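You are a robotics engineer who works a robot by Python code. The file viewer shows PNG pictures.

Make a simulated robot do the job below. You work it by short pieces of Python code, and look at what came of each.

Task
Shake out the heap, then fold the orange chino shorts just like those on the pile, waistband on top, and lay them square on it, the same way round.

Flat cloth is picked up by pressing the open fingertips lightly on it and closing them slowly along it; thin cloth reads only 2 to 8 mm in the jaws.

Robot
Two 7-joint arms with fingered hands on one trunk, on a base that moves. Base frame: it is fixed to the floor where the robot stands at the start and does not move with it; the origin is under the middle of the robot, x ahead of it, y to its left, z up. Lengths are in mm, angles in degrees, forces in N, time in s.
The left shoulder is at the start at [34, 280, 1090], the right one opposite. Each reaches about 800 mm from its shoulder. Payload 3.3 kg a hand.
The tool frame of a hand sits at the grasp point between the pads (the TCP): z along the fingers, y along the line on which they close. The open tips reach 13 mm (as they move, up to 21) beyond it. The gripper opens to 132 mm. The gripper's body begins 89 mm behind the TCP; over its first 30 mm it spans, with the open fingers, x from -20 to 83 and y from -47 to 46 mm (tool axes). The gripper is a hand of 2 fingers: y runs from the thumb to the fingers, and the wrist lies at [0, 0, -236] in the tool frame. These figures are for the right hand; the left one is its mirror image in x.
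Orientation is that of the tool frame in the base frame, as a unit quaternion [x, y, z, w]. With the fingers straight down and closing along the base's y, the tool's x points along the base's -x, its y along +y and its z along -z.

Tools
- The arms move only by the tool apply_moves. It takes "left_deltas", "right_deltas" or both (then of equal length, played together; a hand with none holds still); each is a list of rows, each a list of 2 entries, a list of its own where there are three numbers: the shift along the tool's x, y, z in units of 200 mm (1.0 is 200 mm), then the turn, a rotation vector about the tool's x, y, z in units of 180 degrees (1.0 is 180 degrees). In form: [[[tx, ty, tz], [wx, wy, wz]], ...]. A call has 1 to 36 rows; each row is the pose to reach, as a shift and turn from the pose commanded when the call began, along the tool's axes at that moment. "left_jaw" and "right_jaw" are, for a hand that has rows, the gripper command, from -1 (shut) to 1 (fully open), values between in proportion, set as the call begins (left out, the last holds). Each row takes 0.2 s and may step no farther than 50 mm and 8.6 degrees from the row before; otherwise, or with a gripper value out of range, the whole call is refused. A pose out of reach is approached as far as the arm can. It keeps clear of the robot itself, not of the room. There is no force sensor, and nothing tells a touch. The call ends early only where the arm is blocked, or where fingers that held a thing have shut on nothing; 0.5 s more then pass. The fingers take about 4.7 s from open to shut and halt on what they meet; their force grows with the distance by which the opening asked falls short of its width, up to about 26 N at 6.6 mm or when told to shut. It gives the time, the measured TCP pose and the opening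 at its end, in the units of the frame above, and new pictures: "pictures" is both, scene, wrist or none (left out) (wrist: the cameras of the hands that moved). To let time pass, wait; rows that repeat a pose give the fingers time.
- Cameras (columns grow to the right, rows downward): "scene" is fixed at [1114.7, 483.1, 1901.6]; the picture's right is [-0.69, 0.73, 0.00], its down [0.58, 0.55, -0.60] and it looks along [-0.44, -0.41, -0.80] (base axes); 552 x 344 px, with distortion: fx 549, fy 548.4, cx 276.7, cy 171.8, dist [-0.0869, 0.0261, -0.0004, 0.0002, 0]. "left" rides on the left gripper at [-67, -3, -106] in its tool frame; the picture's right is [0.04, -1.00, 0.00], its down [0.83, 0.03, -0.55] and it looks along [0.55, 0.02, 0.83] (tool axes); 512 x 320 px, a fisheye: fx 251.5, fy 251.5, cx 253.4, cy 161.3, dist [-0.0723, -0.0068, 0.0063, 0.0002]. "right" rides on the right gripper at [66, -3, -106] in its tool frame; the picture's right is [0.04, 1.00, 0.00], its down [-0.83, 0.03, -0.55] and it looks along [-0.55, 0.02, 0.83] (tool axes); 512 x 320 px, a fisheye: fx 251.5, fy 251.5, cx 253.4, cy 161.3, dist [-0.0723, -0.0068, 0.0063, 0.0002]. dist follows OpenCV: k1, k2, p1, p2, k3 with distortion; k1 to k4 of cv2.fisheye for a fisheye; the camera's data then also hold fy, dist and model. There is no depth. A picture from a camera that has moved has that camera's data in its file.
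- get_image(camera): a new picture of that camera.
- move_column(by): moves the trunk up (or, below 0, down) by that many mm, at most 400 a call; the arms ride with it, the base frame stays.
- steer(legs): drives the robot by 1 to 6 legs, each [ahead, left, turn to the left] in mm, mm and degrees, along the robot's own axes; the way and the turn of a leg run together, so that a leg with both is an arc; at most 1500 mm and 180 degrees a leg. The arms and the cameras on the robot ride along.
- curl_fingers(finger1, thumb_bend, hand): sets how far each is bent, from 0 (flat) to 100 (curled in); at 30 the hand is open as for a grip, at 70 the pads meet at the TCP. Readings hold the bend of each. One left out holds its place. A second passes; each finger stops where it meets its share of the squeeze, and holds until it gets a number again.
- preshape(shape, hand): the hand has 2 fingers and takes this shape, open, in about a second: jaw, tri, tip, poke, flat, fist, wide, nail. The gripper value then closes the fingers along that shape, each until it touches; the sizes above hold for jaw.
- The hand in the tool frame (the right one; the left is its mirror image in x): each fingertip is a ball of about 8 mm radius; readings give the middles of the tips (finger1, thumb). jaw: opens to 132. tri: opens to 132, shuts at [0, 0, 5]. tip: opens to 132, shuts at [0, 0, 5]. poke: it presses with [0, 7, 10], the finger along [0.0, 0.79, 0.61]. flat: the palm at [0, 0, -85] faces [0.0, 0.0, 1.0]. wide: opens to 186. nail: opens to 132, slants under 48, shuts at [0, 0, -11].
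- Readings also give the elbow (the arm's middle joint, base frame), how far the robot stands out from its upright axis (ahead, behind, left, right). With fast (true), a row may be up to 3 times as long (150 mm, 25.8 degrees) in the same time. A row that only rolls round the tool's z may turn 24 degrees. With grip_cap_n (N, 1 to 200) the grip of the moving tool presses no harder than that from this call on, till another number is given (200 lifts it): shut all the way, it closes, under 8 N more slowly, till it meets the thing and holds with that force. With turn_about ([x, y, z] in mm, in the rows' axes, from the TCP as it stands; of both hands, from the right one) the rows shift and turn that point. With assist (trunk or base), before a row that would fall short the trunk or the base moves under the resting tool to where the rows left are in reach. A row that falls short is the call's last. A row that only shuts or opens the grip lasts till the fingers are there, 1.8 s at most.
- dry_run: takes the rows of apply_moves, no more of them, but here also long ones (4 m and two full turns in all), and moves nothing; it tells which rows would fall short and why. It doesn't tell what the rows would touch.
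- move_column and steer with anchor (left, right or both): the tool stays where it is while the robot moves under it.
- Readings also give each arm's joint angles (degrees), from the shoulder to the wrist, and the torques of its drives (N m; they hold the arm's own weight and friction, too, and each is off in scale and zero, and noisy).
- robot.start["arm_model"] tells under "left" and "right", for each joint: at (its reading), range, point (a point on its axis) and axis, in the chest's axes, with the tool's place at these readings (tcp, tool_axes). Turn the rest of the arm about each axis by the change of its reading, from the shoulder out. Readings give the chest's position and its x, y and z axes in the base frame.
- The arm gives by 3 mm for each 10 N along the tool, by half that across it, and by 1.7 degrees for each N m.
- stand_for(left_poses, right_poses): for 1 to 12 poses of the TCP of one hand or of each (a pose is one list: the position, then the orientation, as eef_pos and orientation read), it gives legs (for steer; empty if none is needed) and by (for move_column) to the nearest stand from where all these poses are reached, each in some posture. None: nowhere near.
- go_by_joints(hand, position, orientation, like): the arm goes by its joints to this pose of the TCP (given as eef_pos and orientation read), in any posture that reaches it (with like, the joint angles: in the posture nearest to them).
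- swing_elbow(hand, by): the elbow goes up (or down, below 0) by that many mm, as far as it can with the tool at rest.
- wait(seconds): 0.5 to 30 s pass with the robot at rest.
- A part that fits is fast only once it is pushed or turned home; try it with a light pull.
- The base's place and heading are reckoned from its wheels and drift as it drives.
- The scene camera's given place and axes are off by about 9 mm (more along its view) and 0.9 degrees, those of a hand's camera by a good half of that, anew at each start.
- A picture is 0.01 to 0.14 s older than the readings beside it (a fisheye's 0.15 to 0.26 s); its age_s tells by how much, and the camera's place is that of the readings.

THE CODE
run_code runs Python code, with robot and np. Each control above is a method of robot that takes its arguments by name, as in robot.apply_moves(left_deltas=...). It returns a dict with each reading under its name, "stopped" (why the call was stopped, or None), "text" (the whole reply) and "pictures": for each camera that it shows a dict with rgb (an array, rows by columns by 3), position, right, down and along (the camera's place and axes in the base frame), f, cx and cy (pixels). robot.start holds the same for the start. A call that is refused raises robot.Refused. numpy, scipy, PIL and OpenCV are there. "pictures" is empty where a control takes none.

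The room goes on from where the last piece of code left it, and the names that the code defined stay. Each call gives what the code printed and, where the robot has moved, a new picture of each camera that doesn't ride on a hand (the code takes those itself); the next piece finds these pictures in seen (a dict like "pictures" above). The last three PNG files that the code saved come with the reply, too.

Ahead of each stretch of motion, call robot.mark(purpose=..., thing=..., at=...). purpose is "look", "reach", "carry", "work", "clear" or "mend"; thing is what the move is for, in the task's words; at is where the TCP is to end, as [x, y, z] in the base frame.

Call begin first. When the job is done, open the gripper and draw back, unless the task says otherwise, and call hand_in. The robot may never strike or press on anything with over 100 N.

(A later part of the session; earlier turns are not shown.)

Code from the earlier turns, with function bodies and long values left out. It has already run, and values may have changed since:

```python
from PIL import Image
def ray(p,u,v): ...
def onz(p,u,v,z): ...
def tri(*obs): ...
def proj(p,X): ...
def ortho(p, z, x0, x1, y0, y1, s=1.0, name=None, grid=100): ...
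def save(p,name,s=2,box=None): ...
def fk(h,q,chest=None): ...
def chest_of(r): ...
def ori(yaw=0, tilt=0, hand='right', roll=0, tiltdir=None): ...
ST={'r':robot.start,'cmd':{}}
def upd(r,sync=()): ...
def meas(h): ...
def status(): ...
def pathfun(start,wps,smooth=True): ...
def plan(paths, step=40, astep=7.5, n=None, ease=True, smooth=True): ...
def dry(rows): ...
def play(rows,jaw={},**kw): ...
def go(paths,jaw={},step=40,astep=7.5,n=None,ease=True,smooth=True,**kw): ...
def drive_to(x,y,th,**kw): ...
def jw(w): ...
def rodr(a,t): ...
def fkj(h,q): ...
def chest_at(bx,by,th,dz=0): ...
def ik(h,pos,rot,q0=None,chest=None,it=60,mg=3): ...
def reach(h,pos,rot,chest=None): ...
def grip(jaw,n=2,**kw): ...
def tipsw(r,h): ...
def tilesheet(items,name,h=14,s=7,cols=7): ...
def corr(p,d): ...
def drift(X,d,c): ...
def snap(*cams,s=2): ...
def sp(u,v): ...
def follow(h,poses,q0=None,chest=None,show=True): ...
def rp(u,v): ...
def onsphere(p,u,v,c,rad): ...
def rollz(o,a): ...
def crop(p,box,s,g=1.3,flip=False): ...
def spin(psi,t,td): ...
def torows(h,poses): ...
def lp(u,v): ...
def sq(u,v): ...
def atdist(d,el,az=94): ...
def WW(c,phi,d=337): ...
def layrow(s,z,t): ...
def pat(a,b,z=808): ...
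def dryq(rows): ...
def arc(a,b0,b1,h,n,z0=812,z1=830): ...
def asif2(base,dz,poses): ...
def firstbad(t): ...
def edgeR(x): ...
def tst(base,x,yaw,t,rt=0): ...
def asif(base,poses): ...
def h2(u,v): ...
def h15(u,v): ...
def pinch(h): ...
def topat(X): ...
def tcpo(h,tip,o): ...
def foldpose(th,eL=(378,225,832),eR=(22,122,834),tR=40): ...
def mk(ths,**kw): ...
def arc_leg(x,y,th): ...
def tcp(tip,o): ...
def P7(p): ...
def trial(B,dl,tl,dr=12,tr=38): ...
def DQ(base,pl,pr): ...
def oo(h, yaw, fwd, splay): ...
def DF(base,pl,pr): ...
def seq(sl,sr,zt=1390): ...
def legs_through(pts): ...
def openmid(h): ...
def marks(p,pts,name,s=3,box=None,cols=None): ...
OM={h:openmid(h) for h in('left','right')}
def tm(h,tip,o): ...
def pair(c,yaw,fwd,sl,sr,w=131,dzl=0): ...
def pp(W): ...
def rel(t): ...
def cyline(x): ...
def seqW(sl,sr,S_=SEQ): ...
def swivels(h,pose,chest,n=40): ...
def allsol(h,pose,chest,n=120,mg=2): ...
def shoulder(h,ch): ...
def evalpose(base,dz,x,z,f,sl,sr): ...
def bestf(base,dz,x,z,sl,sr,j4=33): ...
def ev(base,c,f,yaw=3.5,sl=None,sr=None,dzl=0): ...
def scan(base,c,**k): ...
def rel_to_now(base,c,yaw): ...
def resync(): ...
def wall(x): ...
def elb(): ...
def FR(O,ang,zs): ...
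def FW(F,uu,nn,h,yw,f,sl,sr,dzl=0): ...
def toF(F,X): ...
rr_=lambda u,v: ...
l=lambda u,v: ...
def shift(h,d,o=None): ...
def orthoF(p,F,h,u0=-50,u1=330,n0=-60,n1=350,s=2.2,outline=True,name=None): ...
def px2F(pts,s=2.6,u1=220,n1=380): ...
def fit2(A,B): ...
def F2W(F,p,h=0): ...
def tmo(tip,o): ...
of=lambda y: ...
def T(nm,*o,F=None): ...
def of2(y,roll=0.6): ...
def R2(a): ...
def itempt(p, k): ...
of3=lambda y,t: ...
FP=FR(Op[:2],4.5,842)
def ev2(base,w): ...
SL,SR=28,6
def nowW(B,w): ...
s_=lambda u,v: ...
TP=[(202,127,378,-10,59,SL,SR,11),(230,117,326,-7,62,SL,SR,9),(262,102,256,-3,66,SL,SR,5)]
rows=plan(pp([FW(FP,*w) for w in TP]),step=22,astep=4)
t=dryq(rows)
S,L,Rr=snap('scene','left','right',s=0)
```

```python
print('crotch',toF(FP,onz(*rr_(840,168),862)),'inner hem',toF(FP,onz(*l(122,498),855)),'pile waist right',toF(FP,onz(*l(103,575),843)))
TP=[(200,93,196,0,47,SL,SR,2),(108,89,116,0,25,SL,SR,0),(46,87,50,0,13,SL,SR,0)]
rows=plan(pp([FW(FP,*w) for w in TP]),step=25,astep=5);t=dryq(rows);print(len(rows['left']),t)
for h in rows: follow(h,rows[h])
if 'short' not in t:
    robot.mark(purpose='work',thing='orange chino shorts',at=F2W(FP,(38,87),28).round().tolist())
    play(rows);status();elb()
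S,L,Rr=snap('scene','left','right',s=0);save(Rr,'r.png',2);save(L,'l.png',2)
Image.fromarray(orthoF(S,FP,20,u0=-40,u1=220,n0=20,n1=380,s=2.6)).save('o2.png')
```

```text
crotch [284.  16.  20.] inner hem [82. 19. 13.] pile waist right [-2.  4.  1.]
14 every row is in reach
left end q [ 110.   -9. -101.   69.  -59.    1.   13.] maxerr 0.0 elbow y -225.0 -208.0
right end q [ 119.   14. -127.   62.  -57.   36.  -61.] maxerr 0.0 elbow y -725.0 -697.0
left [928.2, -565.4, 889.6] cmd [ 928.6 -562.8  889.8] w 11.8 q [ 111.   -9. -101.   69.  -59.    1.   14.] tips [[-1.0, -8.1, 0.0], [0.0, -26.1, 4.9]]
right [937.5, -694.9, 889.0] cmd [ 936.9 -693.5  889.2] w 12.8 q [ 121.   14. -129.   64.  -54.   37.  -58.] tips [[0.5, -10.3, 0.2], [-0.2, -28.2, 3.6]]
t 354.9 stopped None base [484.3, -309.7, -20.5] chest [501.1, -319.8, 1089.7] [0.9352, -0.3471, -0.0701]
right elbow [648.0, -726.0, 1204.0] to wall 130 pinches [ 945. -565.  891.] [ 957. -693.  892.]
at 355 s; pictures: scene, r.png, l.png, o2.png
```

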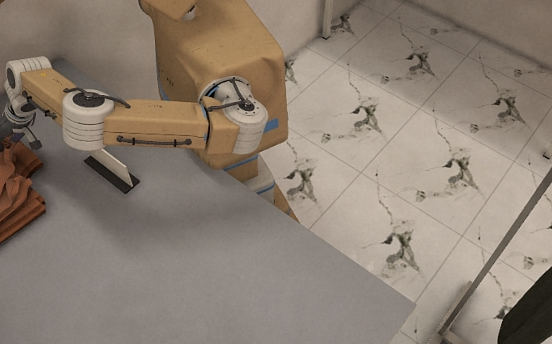

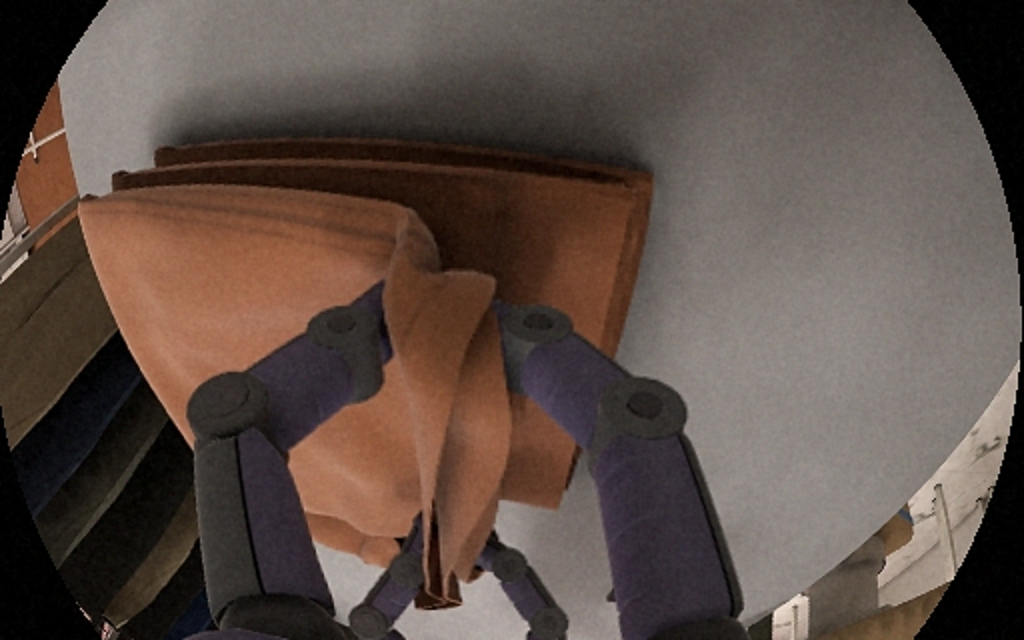

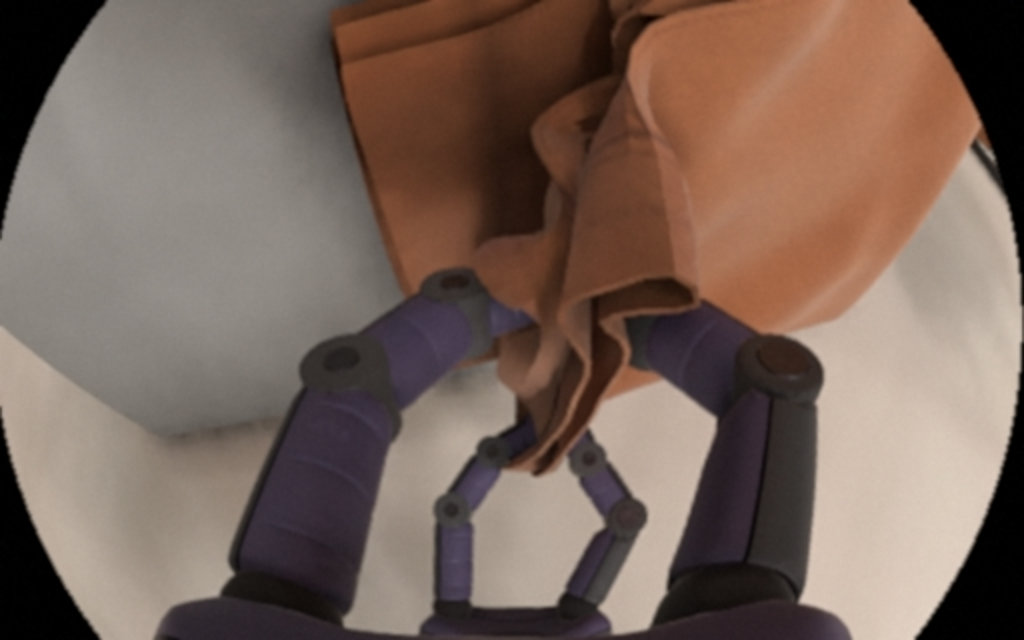

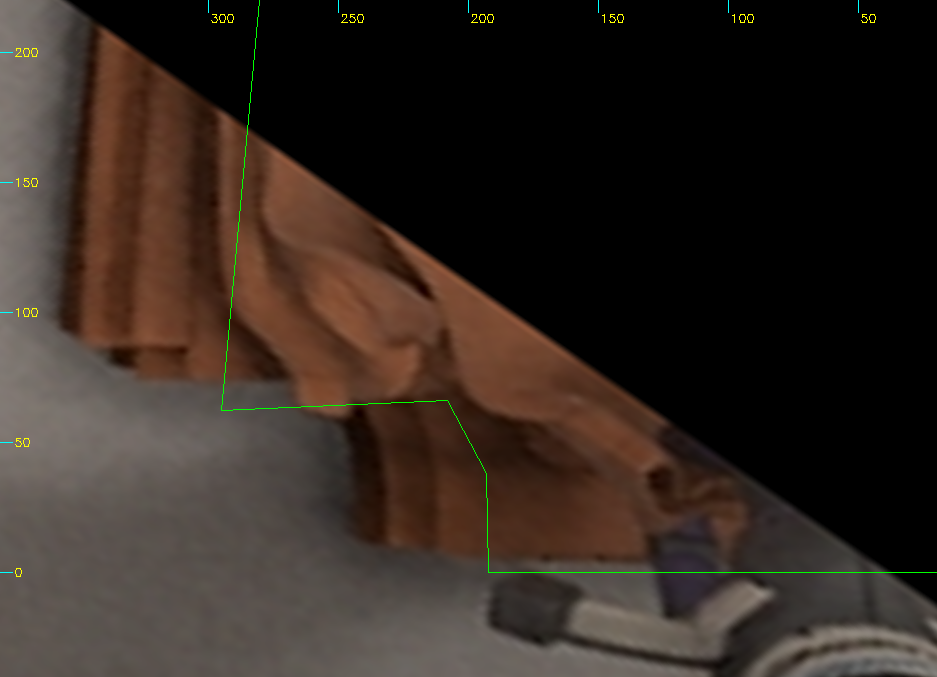

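```python
print('pile far right',toF(FP,onz(*rr_(115,174),843)),'waist right',toF(FP,onz(*rr_(638,183),843)),'waist left',toF(FP,onz(*rr_(558,508),843)))
for z in(856,862): print(z,'fold corner',toF(FP,onz(*rr_(80,207),z)),'side',[toF(FP,onz(*rr_(u,v),z)) for u,v in((150,190),(230,186),(320,192))],'far edge',[toF(FP,onz(*rr_(u,v),z)) for u,v in((110,310),(185,440))])
T('fold corner',rr_(80,207),l(838,318))
print('far edge L',[toF(FP,onz(*l(u,v),862)) for u,v in((838,318),(900,245),(978,130))])
print([toF(FP,pinch(h)) for h in('left','right')])
```

```text
pile far right [261.   8.   1.] waist right [-2. -3.  1.] waist left [  1. 187.   1.]
856 fold corner [301.  23.  14.] side [array([205.,  11.,  14.]), array([145.,   8.,  14.]), array([100.,   9.,  14.])] far edge [array([314., 106.,  14.]), array([302., 242.,  14.])]
862 fold corner [287.  19.  20.] side [array([196.,   8.,  20.]), array([138.,   5.,  20.]), array([96.,  5., 20.])] far edge [array([299.,  98.,  20.]), array([288., 228.,  20.])]
fold corner [1163.2 -688.   878.2] [253.  10.  36.] [1.2, 1.2]
far edge L [array([307., -45.,  20.]), array([305.,  58.,  20.]), array([305., 173.,  20.])]
[array([ 46., 150.,  49.]), array([47., 21., 50.])]
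at 355 s; pictures: none, as the robot has not moved
```

```python
rows=plan(pp([FW(FP,36,85,27,0,15,SL,SR,0)]),step=10,astep=3);t=dryq(rows);print(len(rows['left']),t)
if 'short' not in t:
    play(rows);elb()
    robot.mark(purpose='clear',thing='orange chino shorts',at=F2W(FP,(10,85),150).round().tolist())
    grip({'left':jw(70),'right':jw(70)},1);status()
S,L,Rr=snap('scene','left','right',s=0);save(Rr,'r.png',2);save(L,'l.png',2)
for h in('left','right'): print([toF(FP,t_) for t_ in tipsw(ST['r'],h)])
```

```text
5 every row is in reach
right elbow [638.0, -750.0, 1191.0] to wall 106 pinches [ 937. -566.  868.] [ 947. -695.  869.]
left [920.0, -565.3, 866.4] cmd [ 918.9 -565.6  866.2] w 70.4 q [ 108.   -9. -102.   73.  -58.   -5.   16.] tips [[0.2, 43.1, 5.2], [0.0, -44.0, 4.4]]
right [927.7, -695.6, 864.9] cmd [ 927.2 -696.3  865.6] w 70.4 q [ 118.   20. -124.   72.  -54.   27.  -57.] tips [[0.6, 43.1, 4.8], [-0.1, -43.7, 5.2]]
t 359.1 stopped None base [484.3, -309.7, -20.5] chest [500.9, -319.8, 1089.6] [0.9352, -0.3471, -0.07]
[array([-20., 148.,   9.]), array([ 64., 149.,  32.])]
[array([-22.,  20.,   7.]), array([62., 21., 29.])]
at 359 s; pictures: scene, r.png, l.png
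```

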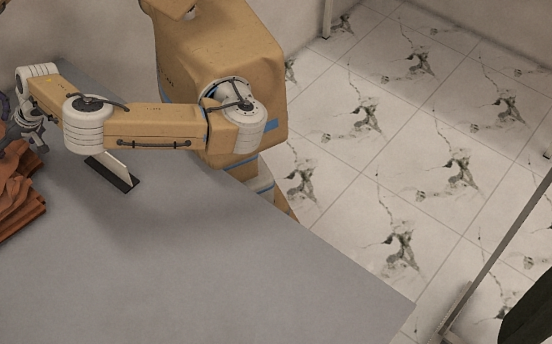

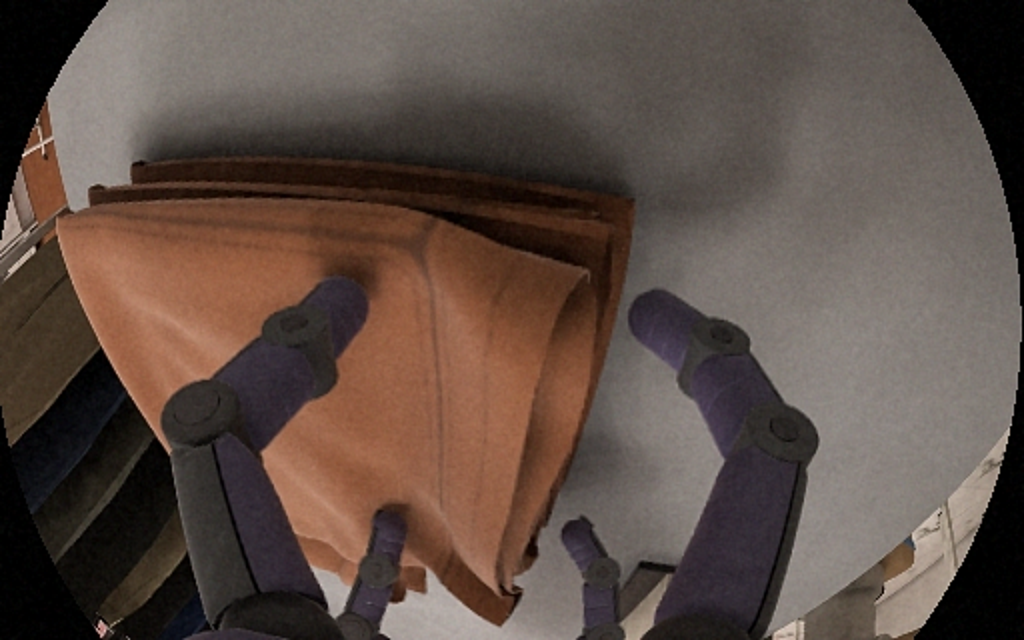

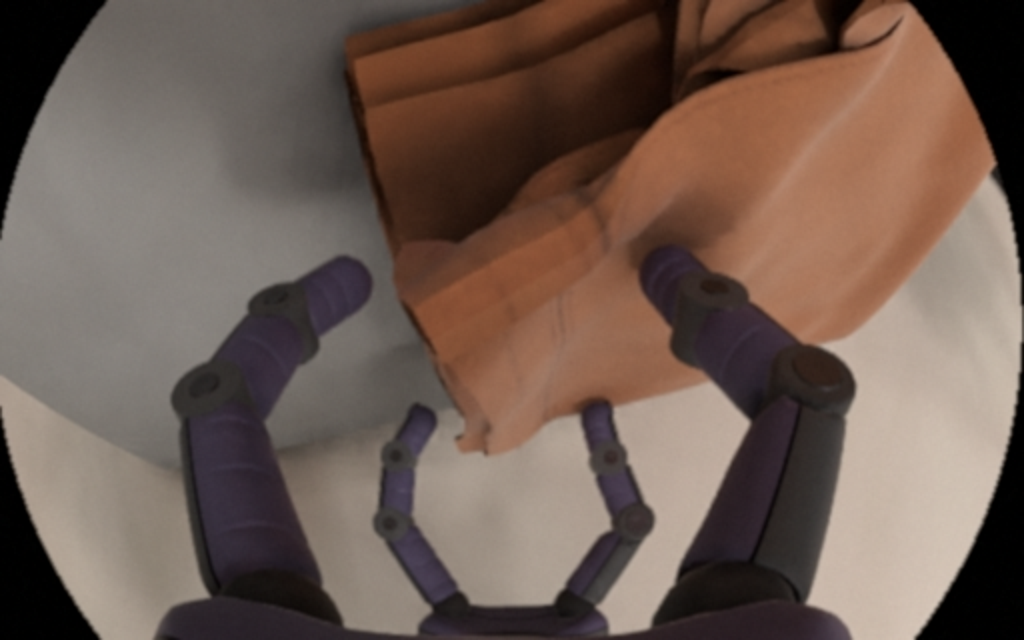

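```python
OM['left']=openmid('left');OM['right']=openmid('right')
pl=[shift('left',-3*FP['u']+[0,0,30]),tm('left',F2W(FP,(55,250),170),oo('left',4.5,22,12))]
pr=[shift('right',-3*FP['u']+[0,0,30],oo('right',4.5,15,6)),tm('right',F2W(FP,(70,40),190),oo('right',4.5,27,3))]
rows=plan({'left':pl,'right':pr},step=30,astep=5);t=dryq(rows);print(len(rows['left']),t)
for h in rows: follow(h,rows[h])
if 'short' not in t: play(rows);status();elb()
S,L,Rr=snap('scene','left','right',s=0);save(Rr,'r.png',2);save(L,'l.png',2)
orthoF(Rr,FP,22,name='o1.png');
```

```text
8 every row is in reach
left end q [132.  -9. -99.  67. -83.  17.   9.] maxerr 0.0 elbow y -241.0 -209.0
right end q [ 133.   12. -123.   59.  -59.   36.  -58.] maxerr 0.0 elbow y -749.0 -703.0
left [945.2, -462.7, 1016.6] cmd [ 944.4 -463.  1016.2] w 70.2 q [ 135.   -8. -104.   71.  -77.   21.   13.] tips [[0.2, 43.1, 5.2], [0.0, -44.0, 4.4]]
right [975.7, -671.6, 1036.6] cmd [ 975.5 -672.3 1036.3] w 70.2 q [ 133.   12. -122.   60.  -60.   36.  -58.] tips [[0.6, 43.1, 4.8], [-0.1, -43.7, 5.2]]
t 361.9 stopped None base [484.3, -309.7, -20.5] chest [500.6, -319.5, 1089.9] [0.9352, -0.3471, -0.0695]
right elbow [623.0, -702.0, 1263.0] to wall 155 pinches [ 947. -464. 1012.] [ 978. -671. 1032.]
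at 362 s; pictures: scene, r.png, l.png, o1.png
```

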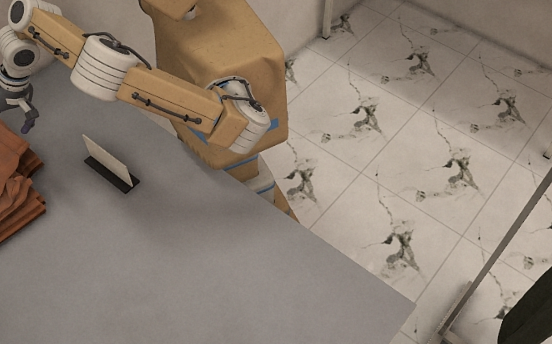

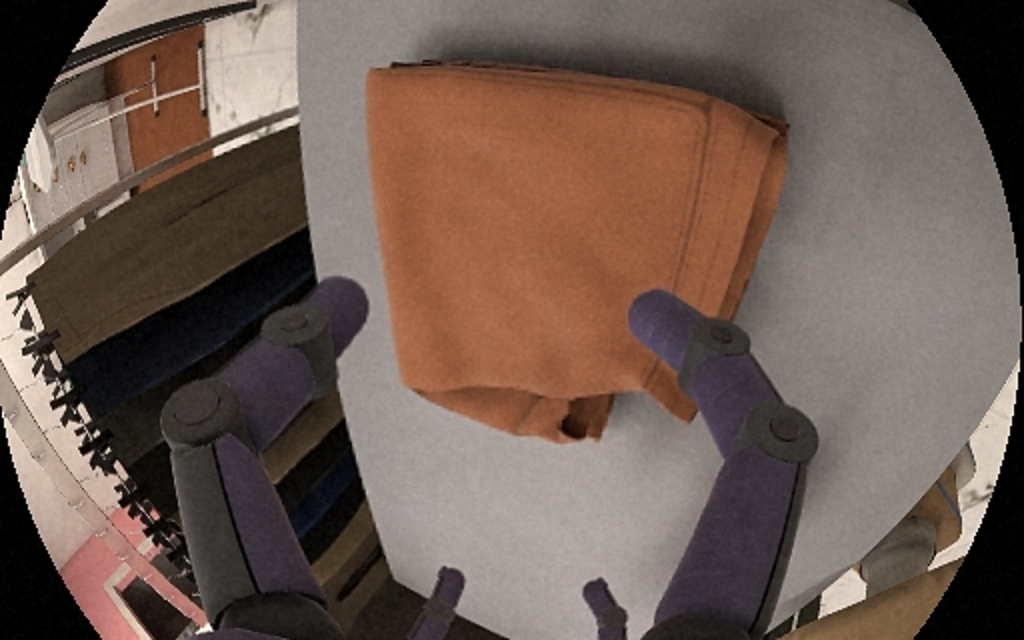

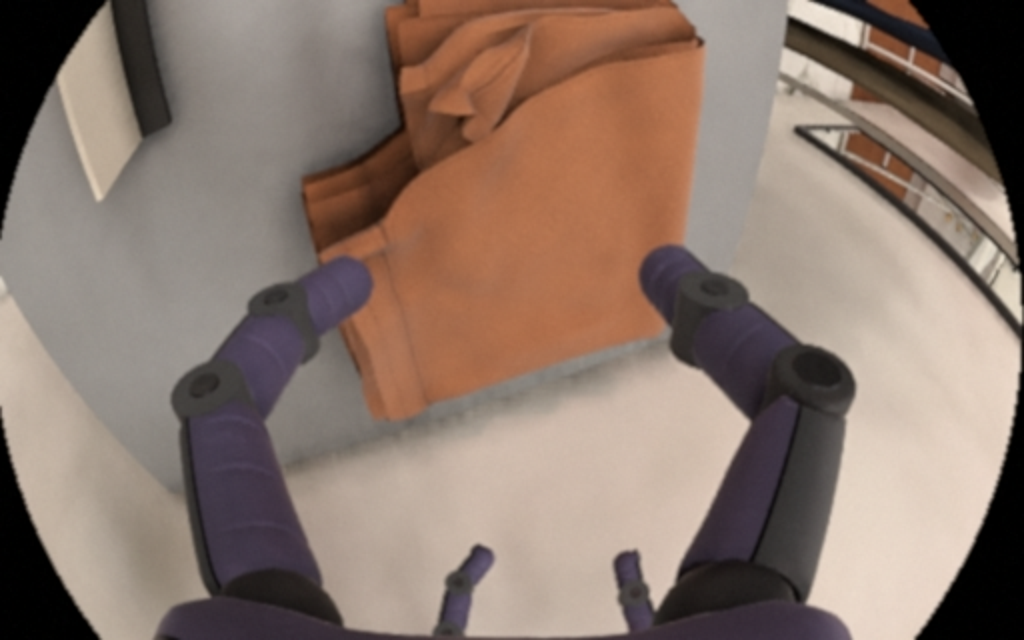

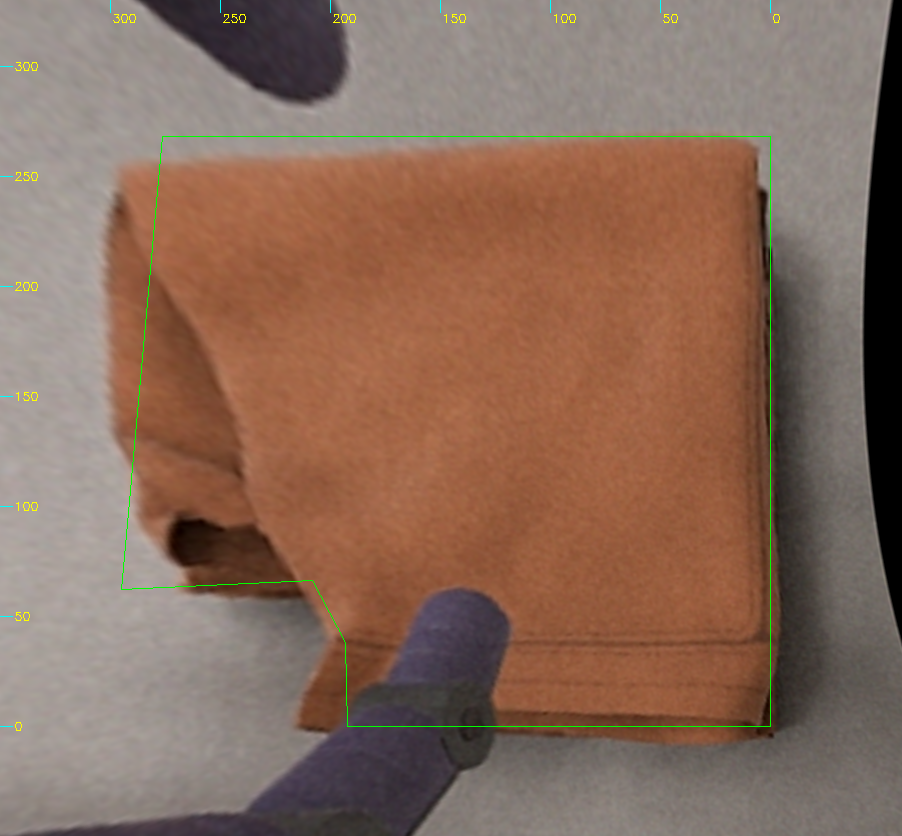

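```python
save(L,'l.png',7,box=(140,0,290,150));save(S,'s.png',12,box=(0,125,60,225));save(Rr,'r.png',7,box=(230,160,370,235))
```

```text
at 362 s; pictures: l.png, s.png, r.png
```

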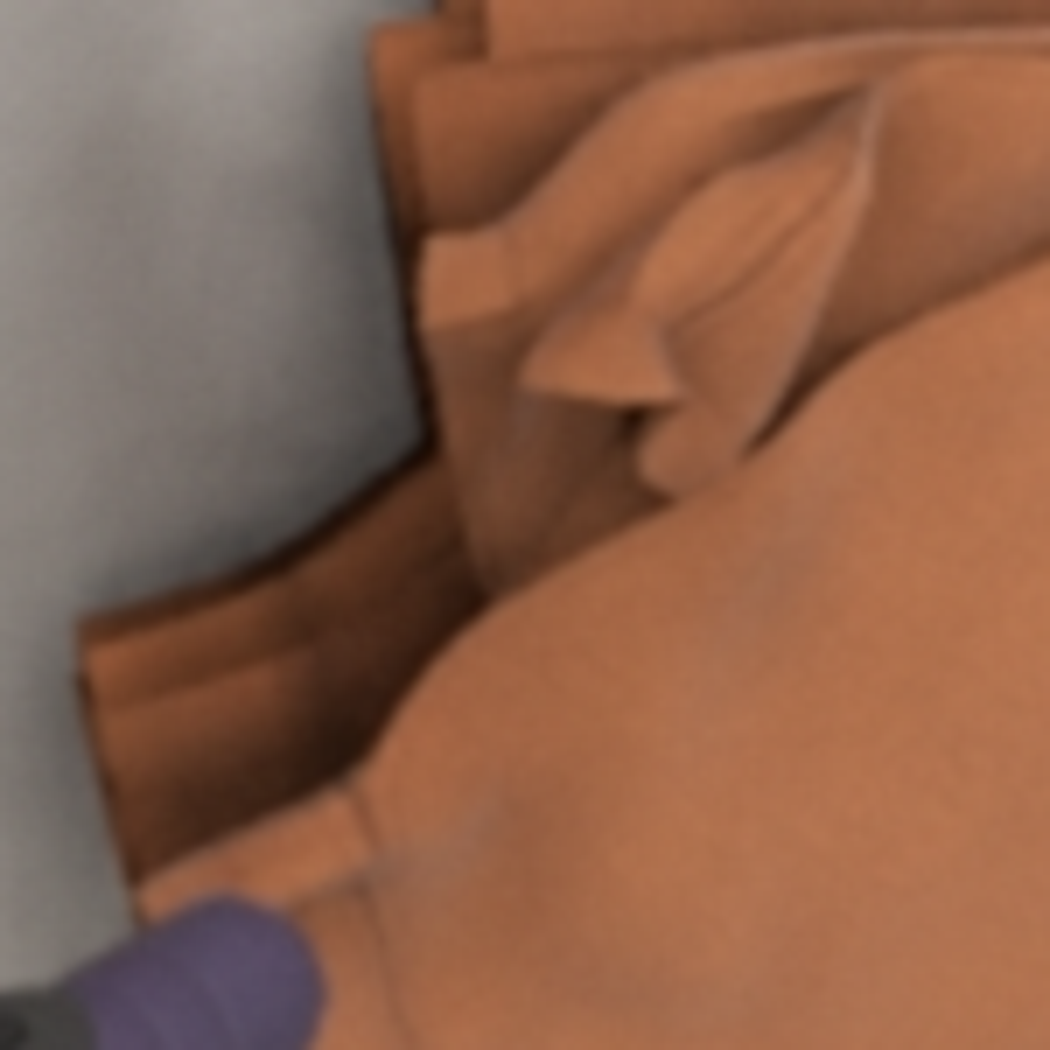

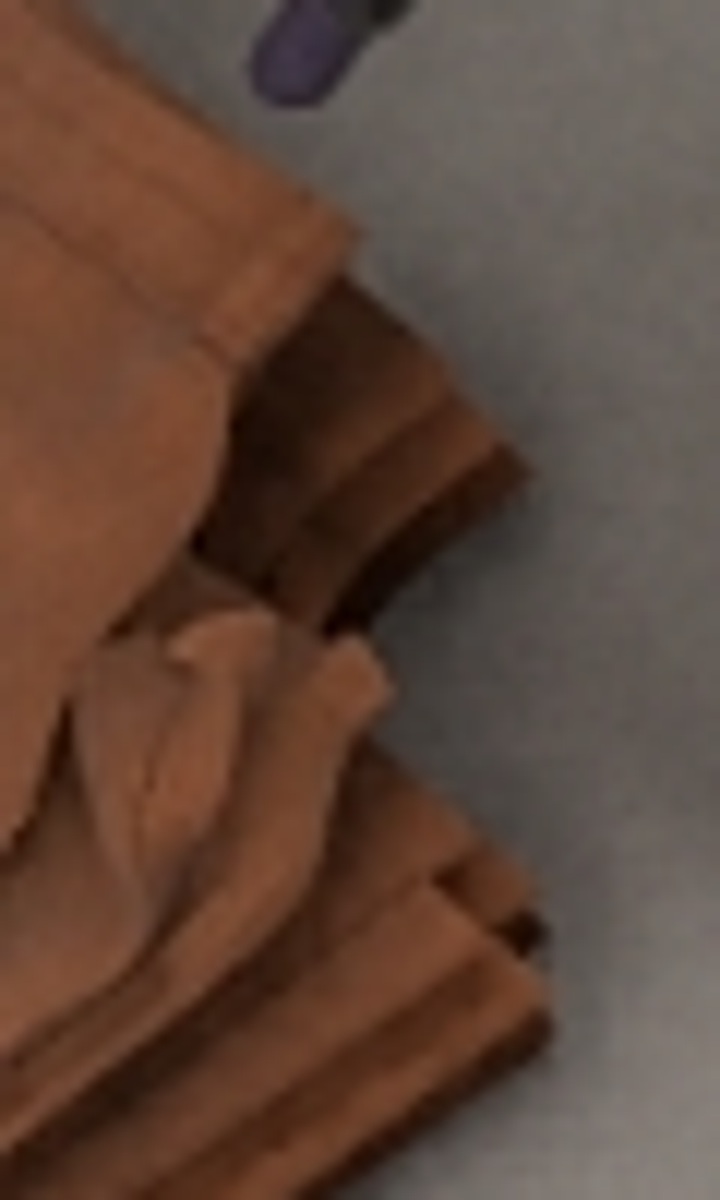

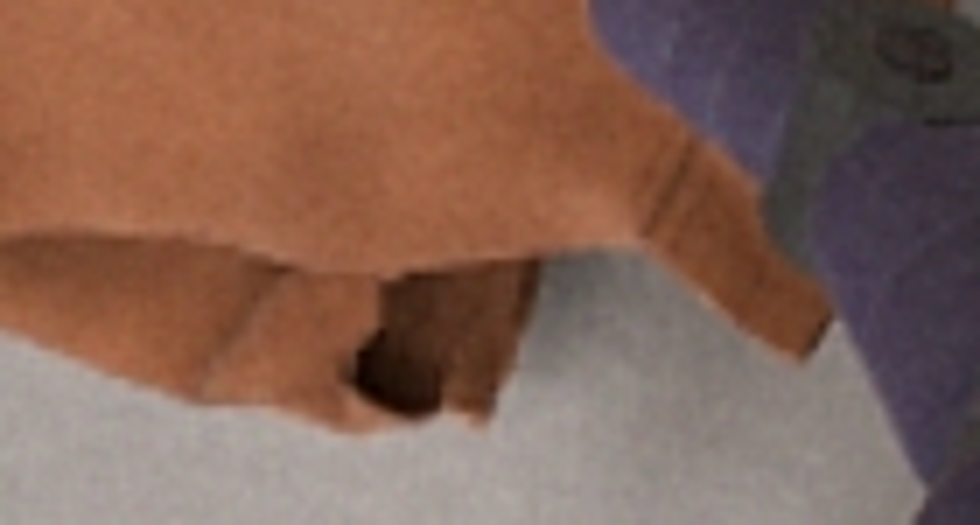

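```python
lz=lambda u,v:(L,140+u/7-.5,v/7-.5);sz=lambda u,v:(S,u/12-.5,125+v/12-.5);rz=lambda u,v:(Rr,230+u/7-.5,160+v/7-.5)
T('waist corner',lz(138,895),sz(358,235),rz(803,364))
T('waist seam end',lz(352,790),sz(228,372),rz(645,240))
T('bottom hem corner',lz(428,240),sz(392,695));T('bottom hem corner top',lz(425,328),sz(352,637),rz(487,428))
T('top hem a',lz(523,385),sz(272,615),rz(425,415));T('top hem b',lz(682,400),sz(170,655),rz(345,385));T('top hem seam start',lz(880,90),sz(140,925),rz(205,398))
T('tip',lz(680,497),rz(383,283))
T('top half edge',lz(870,350),rz(245,250))
T('far left',l(699,42),rr_(403,382))
T('waist right top',l(385,420),rr_(779,133))
```

```text
waist corner [ 898.  -527.8  890.9] [  2. 190.  49.] [2.0, 2.0, 0.2]
waist seam end [ 934.  -528.6  876.8] [ 37. 187.  35.] [2.7, 1.7, 1.1]
bottom hem corner [ 952.8 -446.1  862.5] [ 63. 267.  20.] [1.5, 1.5]
bottom hem corner top [ 950.9 -456.4  872.2] [ 60. 257.  30.] [2.1, 2.5, 0.6]
top hem a [ 962.2 -463.9  882.4] [ 71. 249.  40.] [2.1, 0.8, 1.4]
top hem b [ 981.9 -467.1  886.6] [ 90. 244.  45.] [0.7, 1.0, 0.6]
top hem seam start [1017.  -425.3  872.8] [128. 283.  31.] [1.6, 2.9, 1.4]
tip [ 983.5 -487.9  875.6] [ 90. 223.  34.] [1.4, 1.4]
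top half edge [1017.4 -470.   866.3] [125. 238.  24.] [1.6, 1.6]
far left [1127.9 -426.6  877.9] [239. 273.  36.] [1.6, 1.6]
waist right top [ 910.6 -712.4  864.8] [-0.  5. 23.] [0.4, 0.4]
at 362 s; pictures: none, as the robot has not moved
```

```python
OMs=np.array([0,-.5,5.])
def ts(p,h,o): return (F2W(FP,p,h)-o.apply(OMs),o)
oP=ori(4.5,23,'right');oS=oo('left',4.5,3,16)
pr=[ts((150,92),70,oP),ts((150,92),32,oP),ts((150,92),15,oP)]
pl=[ts((96,205),95,oo('left',4.5,10,15)),ts((100,198),62,oS),ts((100,196),50,oS)]
rows=plan({'left':pl,'right':pr},step=28,astep=8);t=dryq(rows);print(len(rows['left']),t)
stroke=[ts(p,h,oS) for p,h in(((100,197),32),((98,206),22),((93,224),18),((86,246),15),((78,270),13.5),((71,292),13),((67,308),15),((65,318),40))]
full={'left':rows['left']+stroke,'right':rows['right']+[pr[-1]]*len(stroke)};t2=dryq(full);print(t2)
follow('right',rows['right'])
```

```text
15 left hand would fall short: row 8, 9, 10, 11, 12, 13, 14, 15 (row 8: the arm would meet the robot's body; short by 6.0 mm and 1.0 degrees; no clear po
left hand would fall short: row 8, 9, 10, 11, 12, 13, 14, 15, 16 (row 8: the arm would meet the robot's body; short by 6.0 mm and 1.0 degrees; another
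right end q [ 105.  -15. -142.   24.  -44.   43.   39.] maxerr 0.7 elbow y -695.0 -588.0
at 362 s; pictures: scene
```

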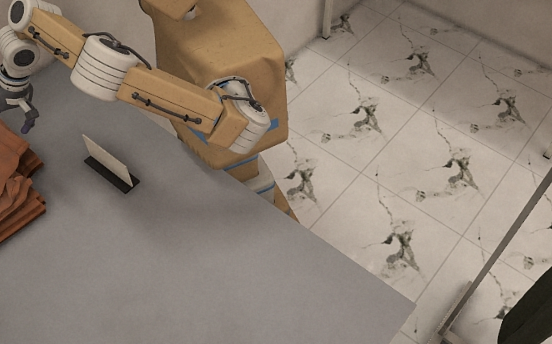

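```python
for sl,pn,pt in[(22,80,26),(26,80,26),(22,68,26),(28,92,26)]:
    oP=ori(4.5,pt,'right');oS=oo('left',4.5,3,sl)
    pr=[ts((145,pn),70,oP),ts((145,pn),32,oP),ts((145,pn),15,oP)]
    pl=[ts((96,210),95,oo('left',4.5,10,sl-3)),ts((100,198),62,oS),ts((100,196),50,oS)]
    rows=plan({'left':pl,'right':pr},step=28,astep=8)
    stroke=[ts(p,h,oS) for p,h in(((98,206),22),((86,246),15),((67,308),15),((65,318),45),((22,150),55),((22,148),15),((20,205),14))]
    full={'left':rows['left']+stroke,'right':rows['right']+[pr[-1]]*len(stroke)};print(sl,pn,pt,len(rows['left']),dryq(full))
```

```text
22 80 26 15 left hand would fall short: row 20, 21 (row 20: the arm would meet the robot's body; short by 7.0 mm and 0.0 degrees; another posture of the arm reach
26 80 26 15 every row is in reach
22 68 26 15 left hand would fall short: row 20, 21 (row 20: the arm would meet the robot's body; short by 7.0 mm and 0.0 degrees; another posture of the arm reach
28 92 26 15 every row is in reach
at 362 s; pictures: scene
```

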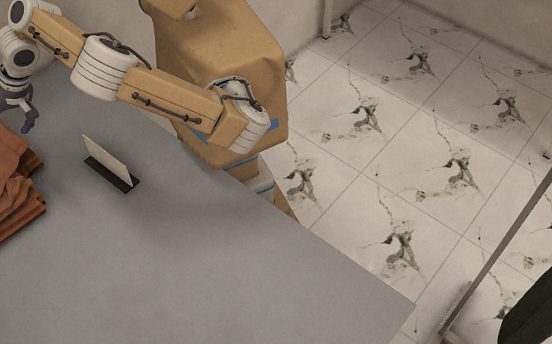

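```python
sl,pn,pt=26,84,26
oP=ori(4.5,pt,'right');oS=oo('left',4.5,3,sl)
pr=[ts((145,pn),70,oP),ts((145,pn),30,oP),ts((145,pn),13,oP)]
pl=[ts((96,210),95,oo('left',4.5,10,sl-3)),ts((100,198),62,oS),ts((100,196),48,oS)]
rows=plan({'left':pl,'right':pr},step=28,astep=8);t=dryq(rows);print(t)
if 'short' not in t:
    robot.mark(purpose='mend',thing='orange chino shorts hem corner',at=F2W(FP,(100,196),48).round().tolist())
    play(rows,jaw={'left':-1.0});status();elb()
for h in('left','right'): print([toF(FP,t_) for t_ in tipsw(ST['r'],h)])
S,L,Rr=snap('scene','left','right',s=0);save(Rr,'r.png',2);save(L,'l.png',2)
```

```text
every row is in reach
left [995.8, -512.3, 895.1] cmd [ 994.8 -512.1  894.5] w 0.0 q [ 113.   -3. -112.   56.  -52.   26.    5.] tips [[-0.2, 7.8, 5.1], [-0.9, -4.9, 4.9]]
right [1049.9, -620.7, 867.9] cmd [1047.1 -622.   859.5] w 70.4 q [ 105.   -6. -113.   30.  -59.   20.   21.] tips [[0.6, 43.1, 4.8], [0.1, -43.0, 4.8]]
t 366.1 stopped None base [484.3, -309.7, -20.5] chest [499.8, -318.1, 1089.2] [0.9353, -0.3472, -0.0686]
right elbow [703.0, -632.0, 1133.0] to wall 219 pinches [ 995. -514.  890.] [1052. -620.  863.]
[array([ 93., 196.,  48.]), array([105., 197.,  49.])]
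[array([147., 129.,  22.]), array([148.,  43.,  21.])]
at 366 s; pictures: scene, r.png, l.png
```

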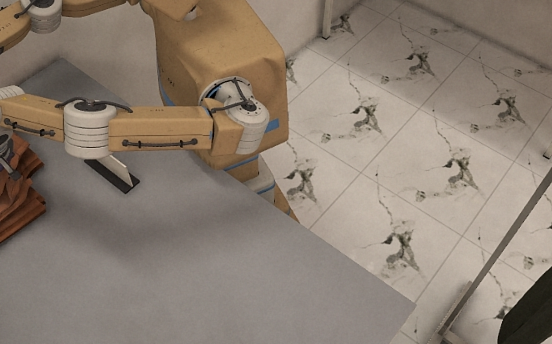

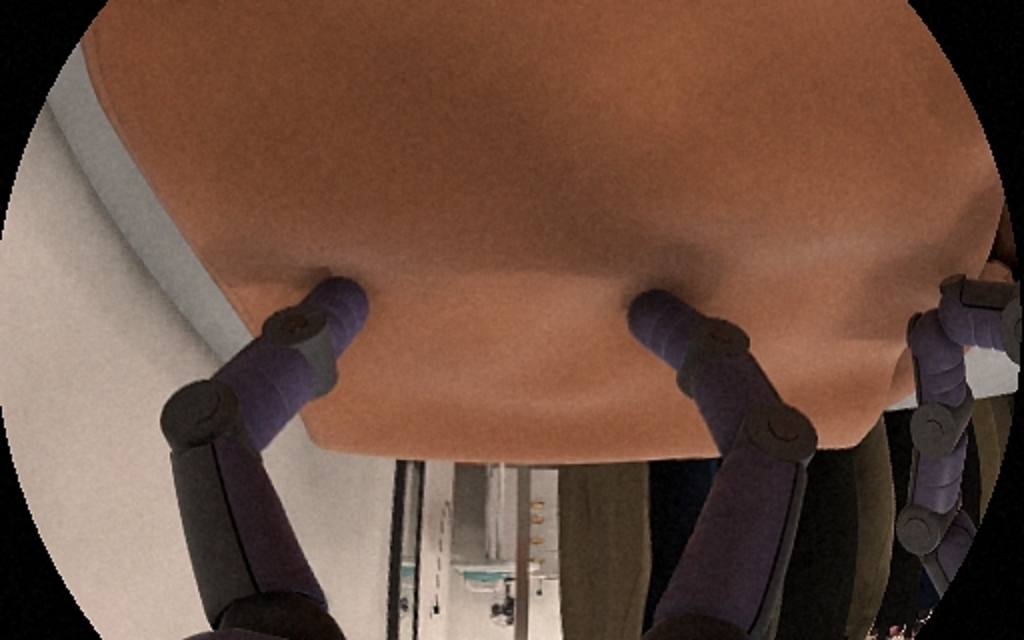

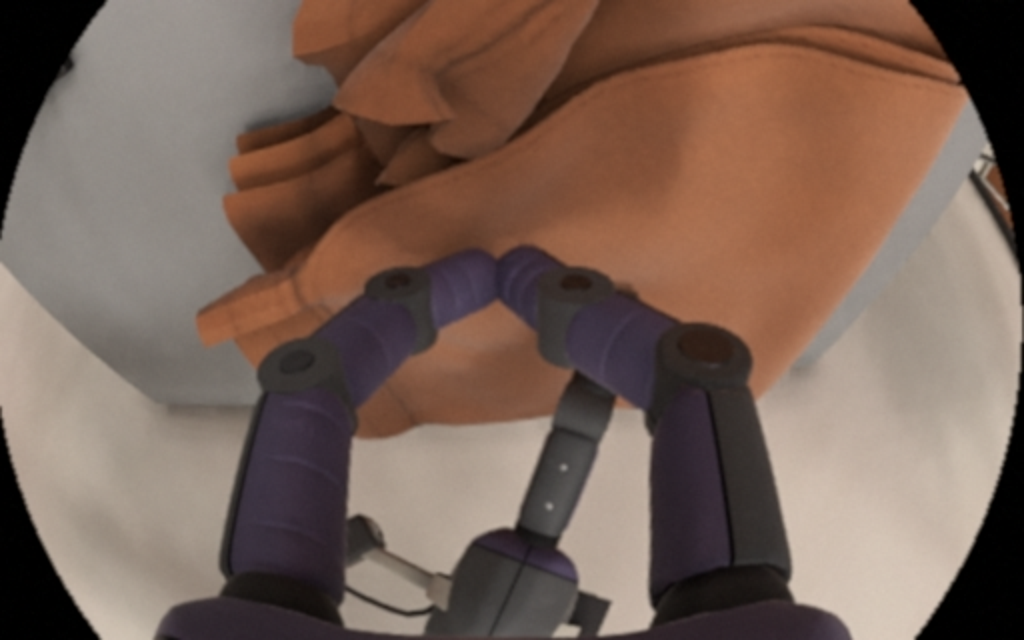

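```python
pinP=ts((145,pn),18,oP)
stroke=[ts(p,h,oS) for p,h in(((97,198),36),((95,206),26),((92,220),22),((88,235),20),((84,250),18.5),((79,266),17),((74,282),16),((69,297),16),((66,310),19),((64,320),42))]
rows={'left':stroke,'right':[pinP]*len(stroke)};t=dryq(rows);print(t)
if 'short' not in t:
    robot.mark(purpose='mend',thing='orange chino shorts hem corner',at=F2W(FP,(64,320),42).round().tolist())
    play(rows);status()
for h in('left','right'): print([toF(FP,t_) for t_ in tipsw(ST['r'],h)])
S,L,Rr=snap('scene','left','right',s=0);save(Rr,'r.png',2);save(L,'l.png',2);save(S,'s.png',8,box=(0,120,90,250))
```

```text
every row is in reach
left [950.2, -391.3, 888.2] cmd [ 949.2 -391.3  888.5] w 2.8 q [ 116.   25. -106.  101.  -54.   10.   15.] tips [[0.5, 7.8, 3.8], [-0.2, -6.3, 2.7]]
right [1050.0, -620.2, 868.6] cmd [1047.1 -622.   864.5] w 70.4 q [ 105.   -7. -114.   30.  -60.   20.   21.] tips [[0.6, 43.1, 4.8], [0.1, -43.0, 4.8]]
t 369.4 stopped None base [484.3, -309.7, -20.5] chest [500.8, -317.7, 1089.2] [0.9352, -0.3472, -0.0693]
[array([ 57., 320.,  43.]), array([ 71., 321.,  44.])]
[array([147., 129.,  22.]), array([148.,  43.,  22.])]
at 369 s; pictures: scene, r.png, l.png, s.png
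```

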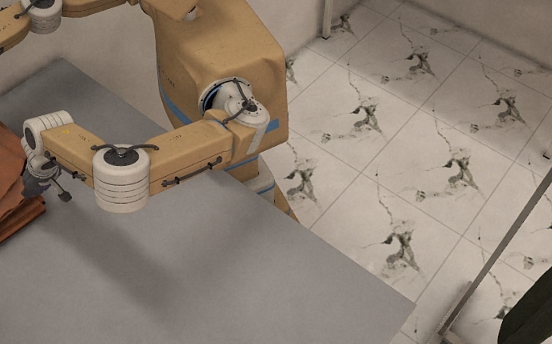

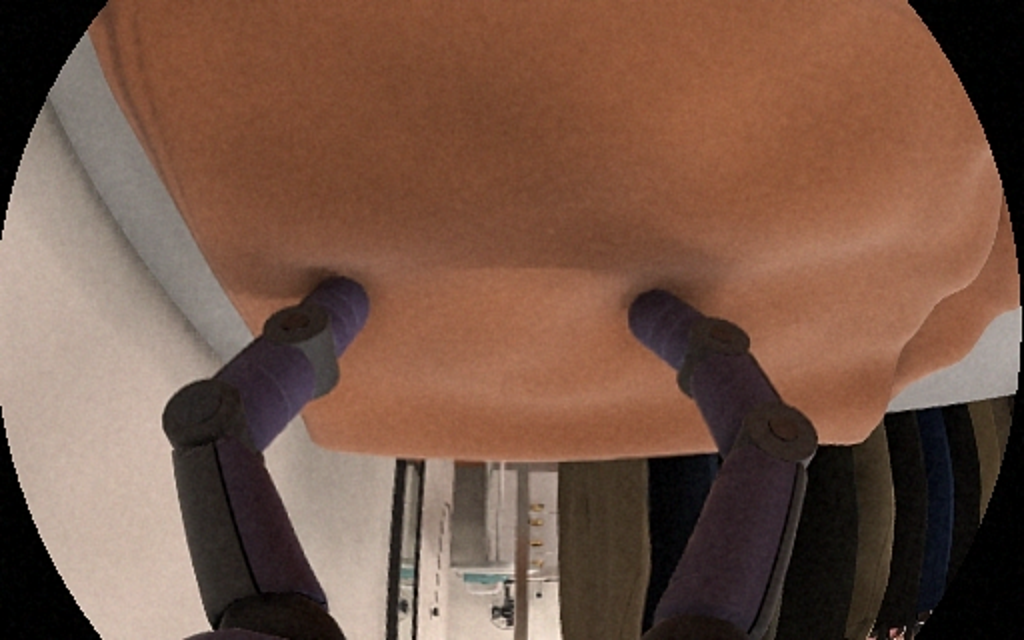

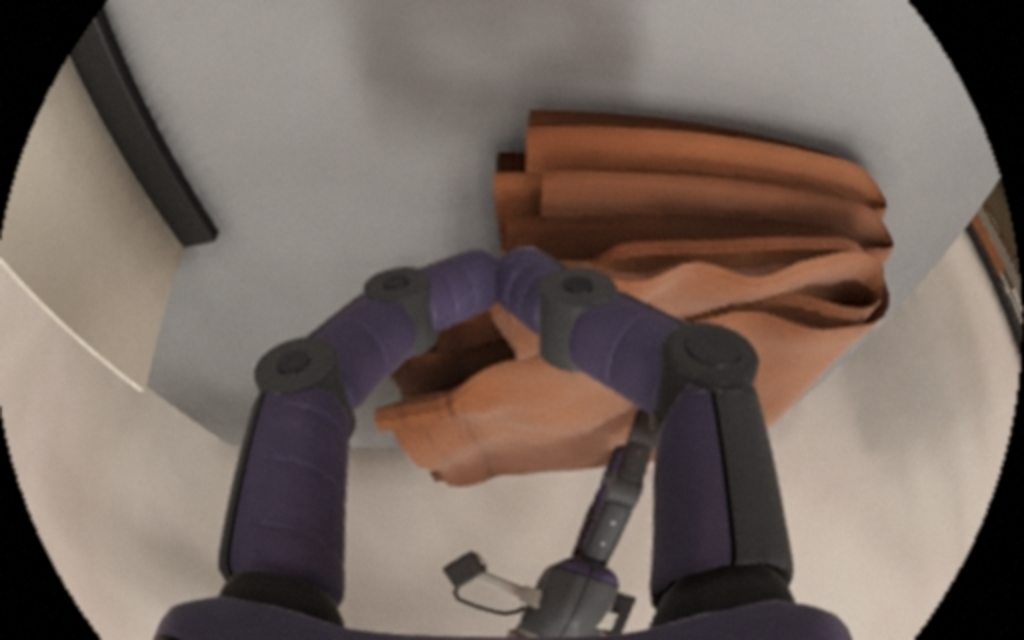

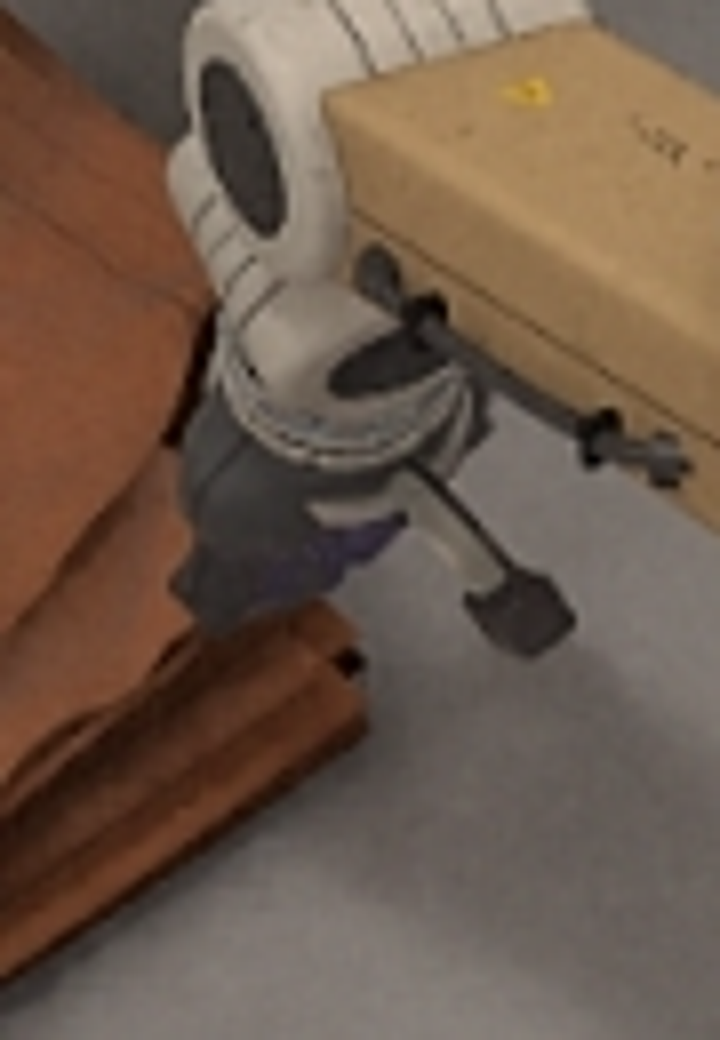

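```python
rows=plan({'left':[ts((55,305),80,oS),ts((26,190),88,oS)]},step=30);t=dryq(rows);print(t)
if 'short' not in t:
    robot.mark(purpose='mend',thing='orange chino shorts waist corner',at=F2W(FP,(22,150),50).round().tolist())
    play(rows)
S,L,Rr=snap('scene','left','right',s=0);save(Rr,'r.png',2);save(L,'l.png',2);save(S,'s.png',9,box=(0,120,80,245))
```

```text
every row is in reach
at 373 s; pictures: scene, r.png, l.png, s.png
```

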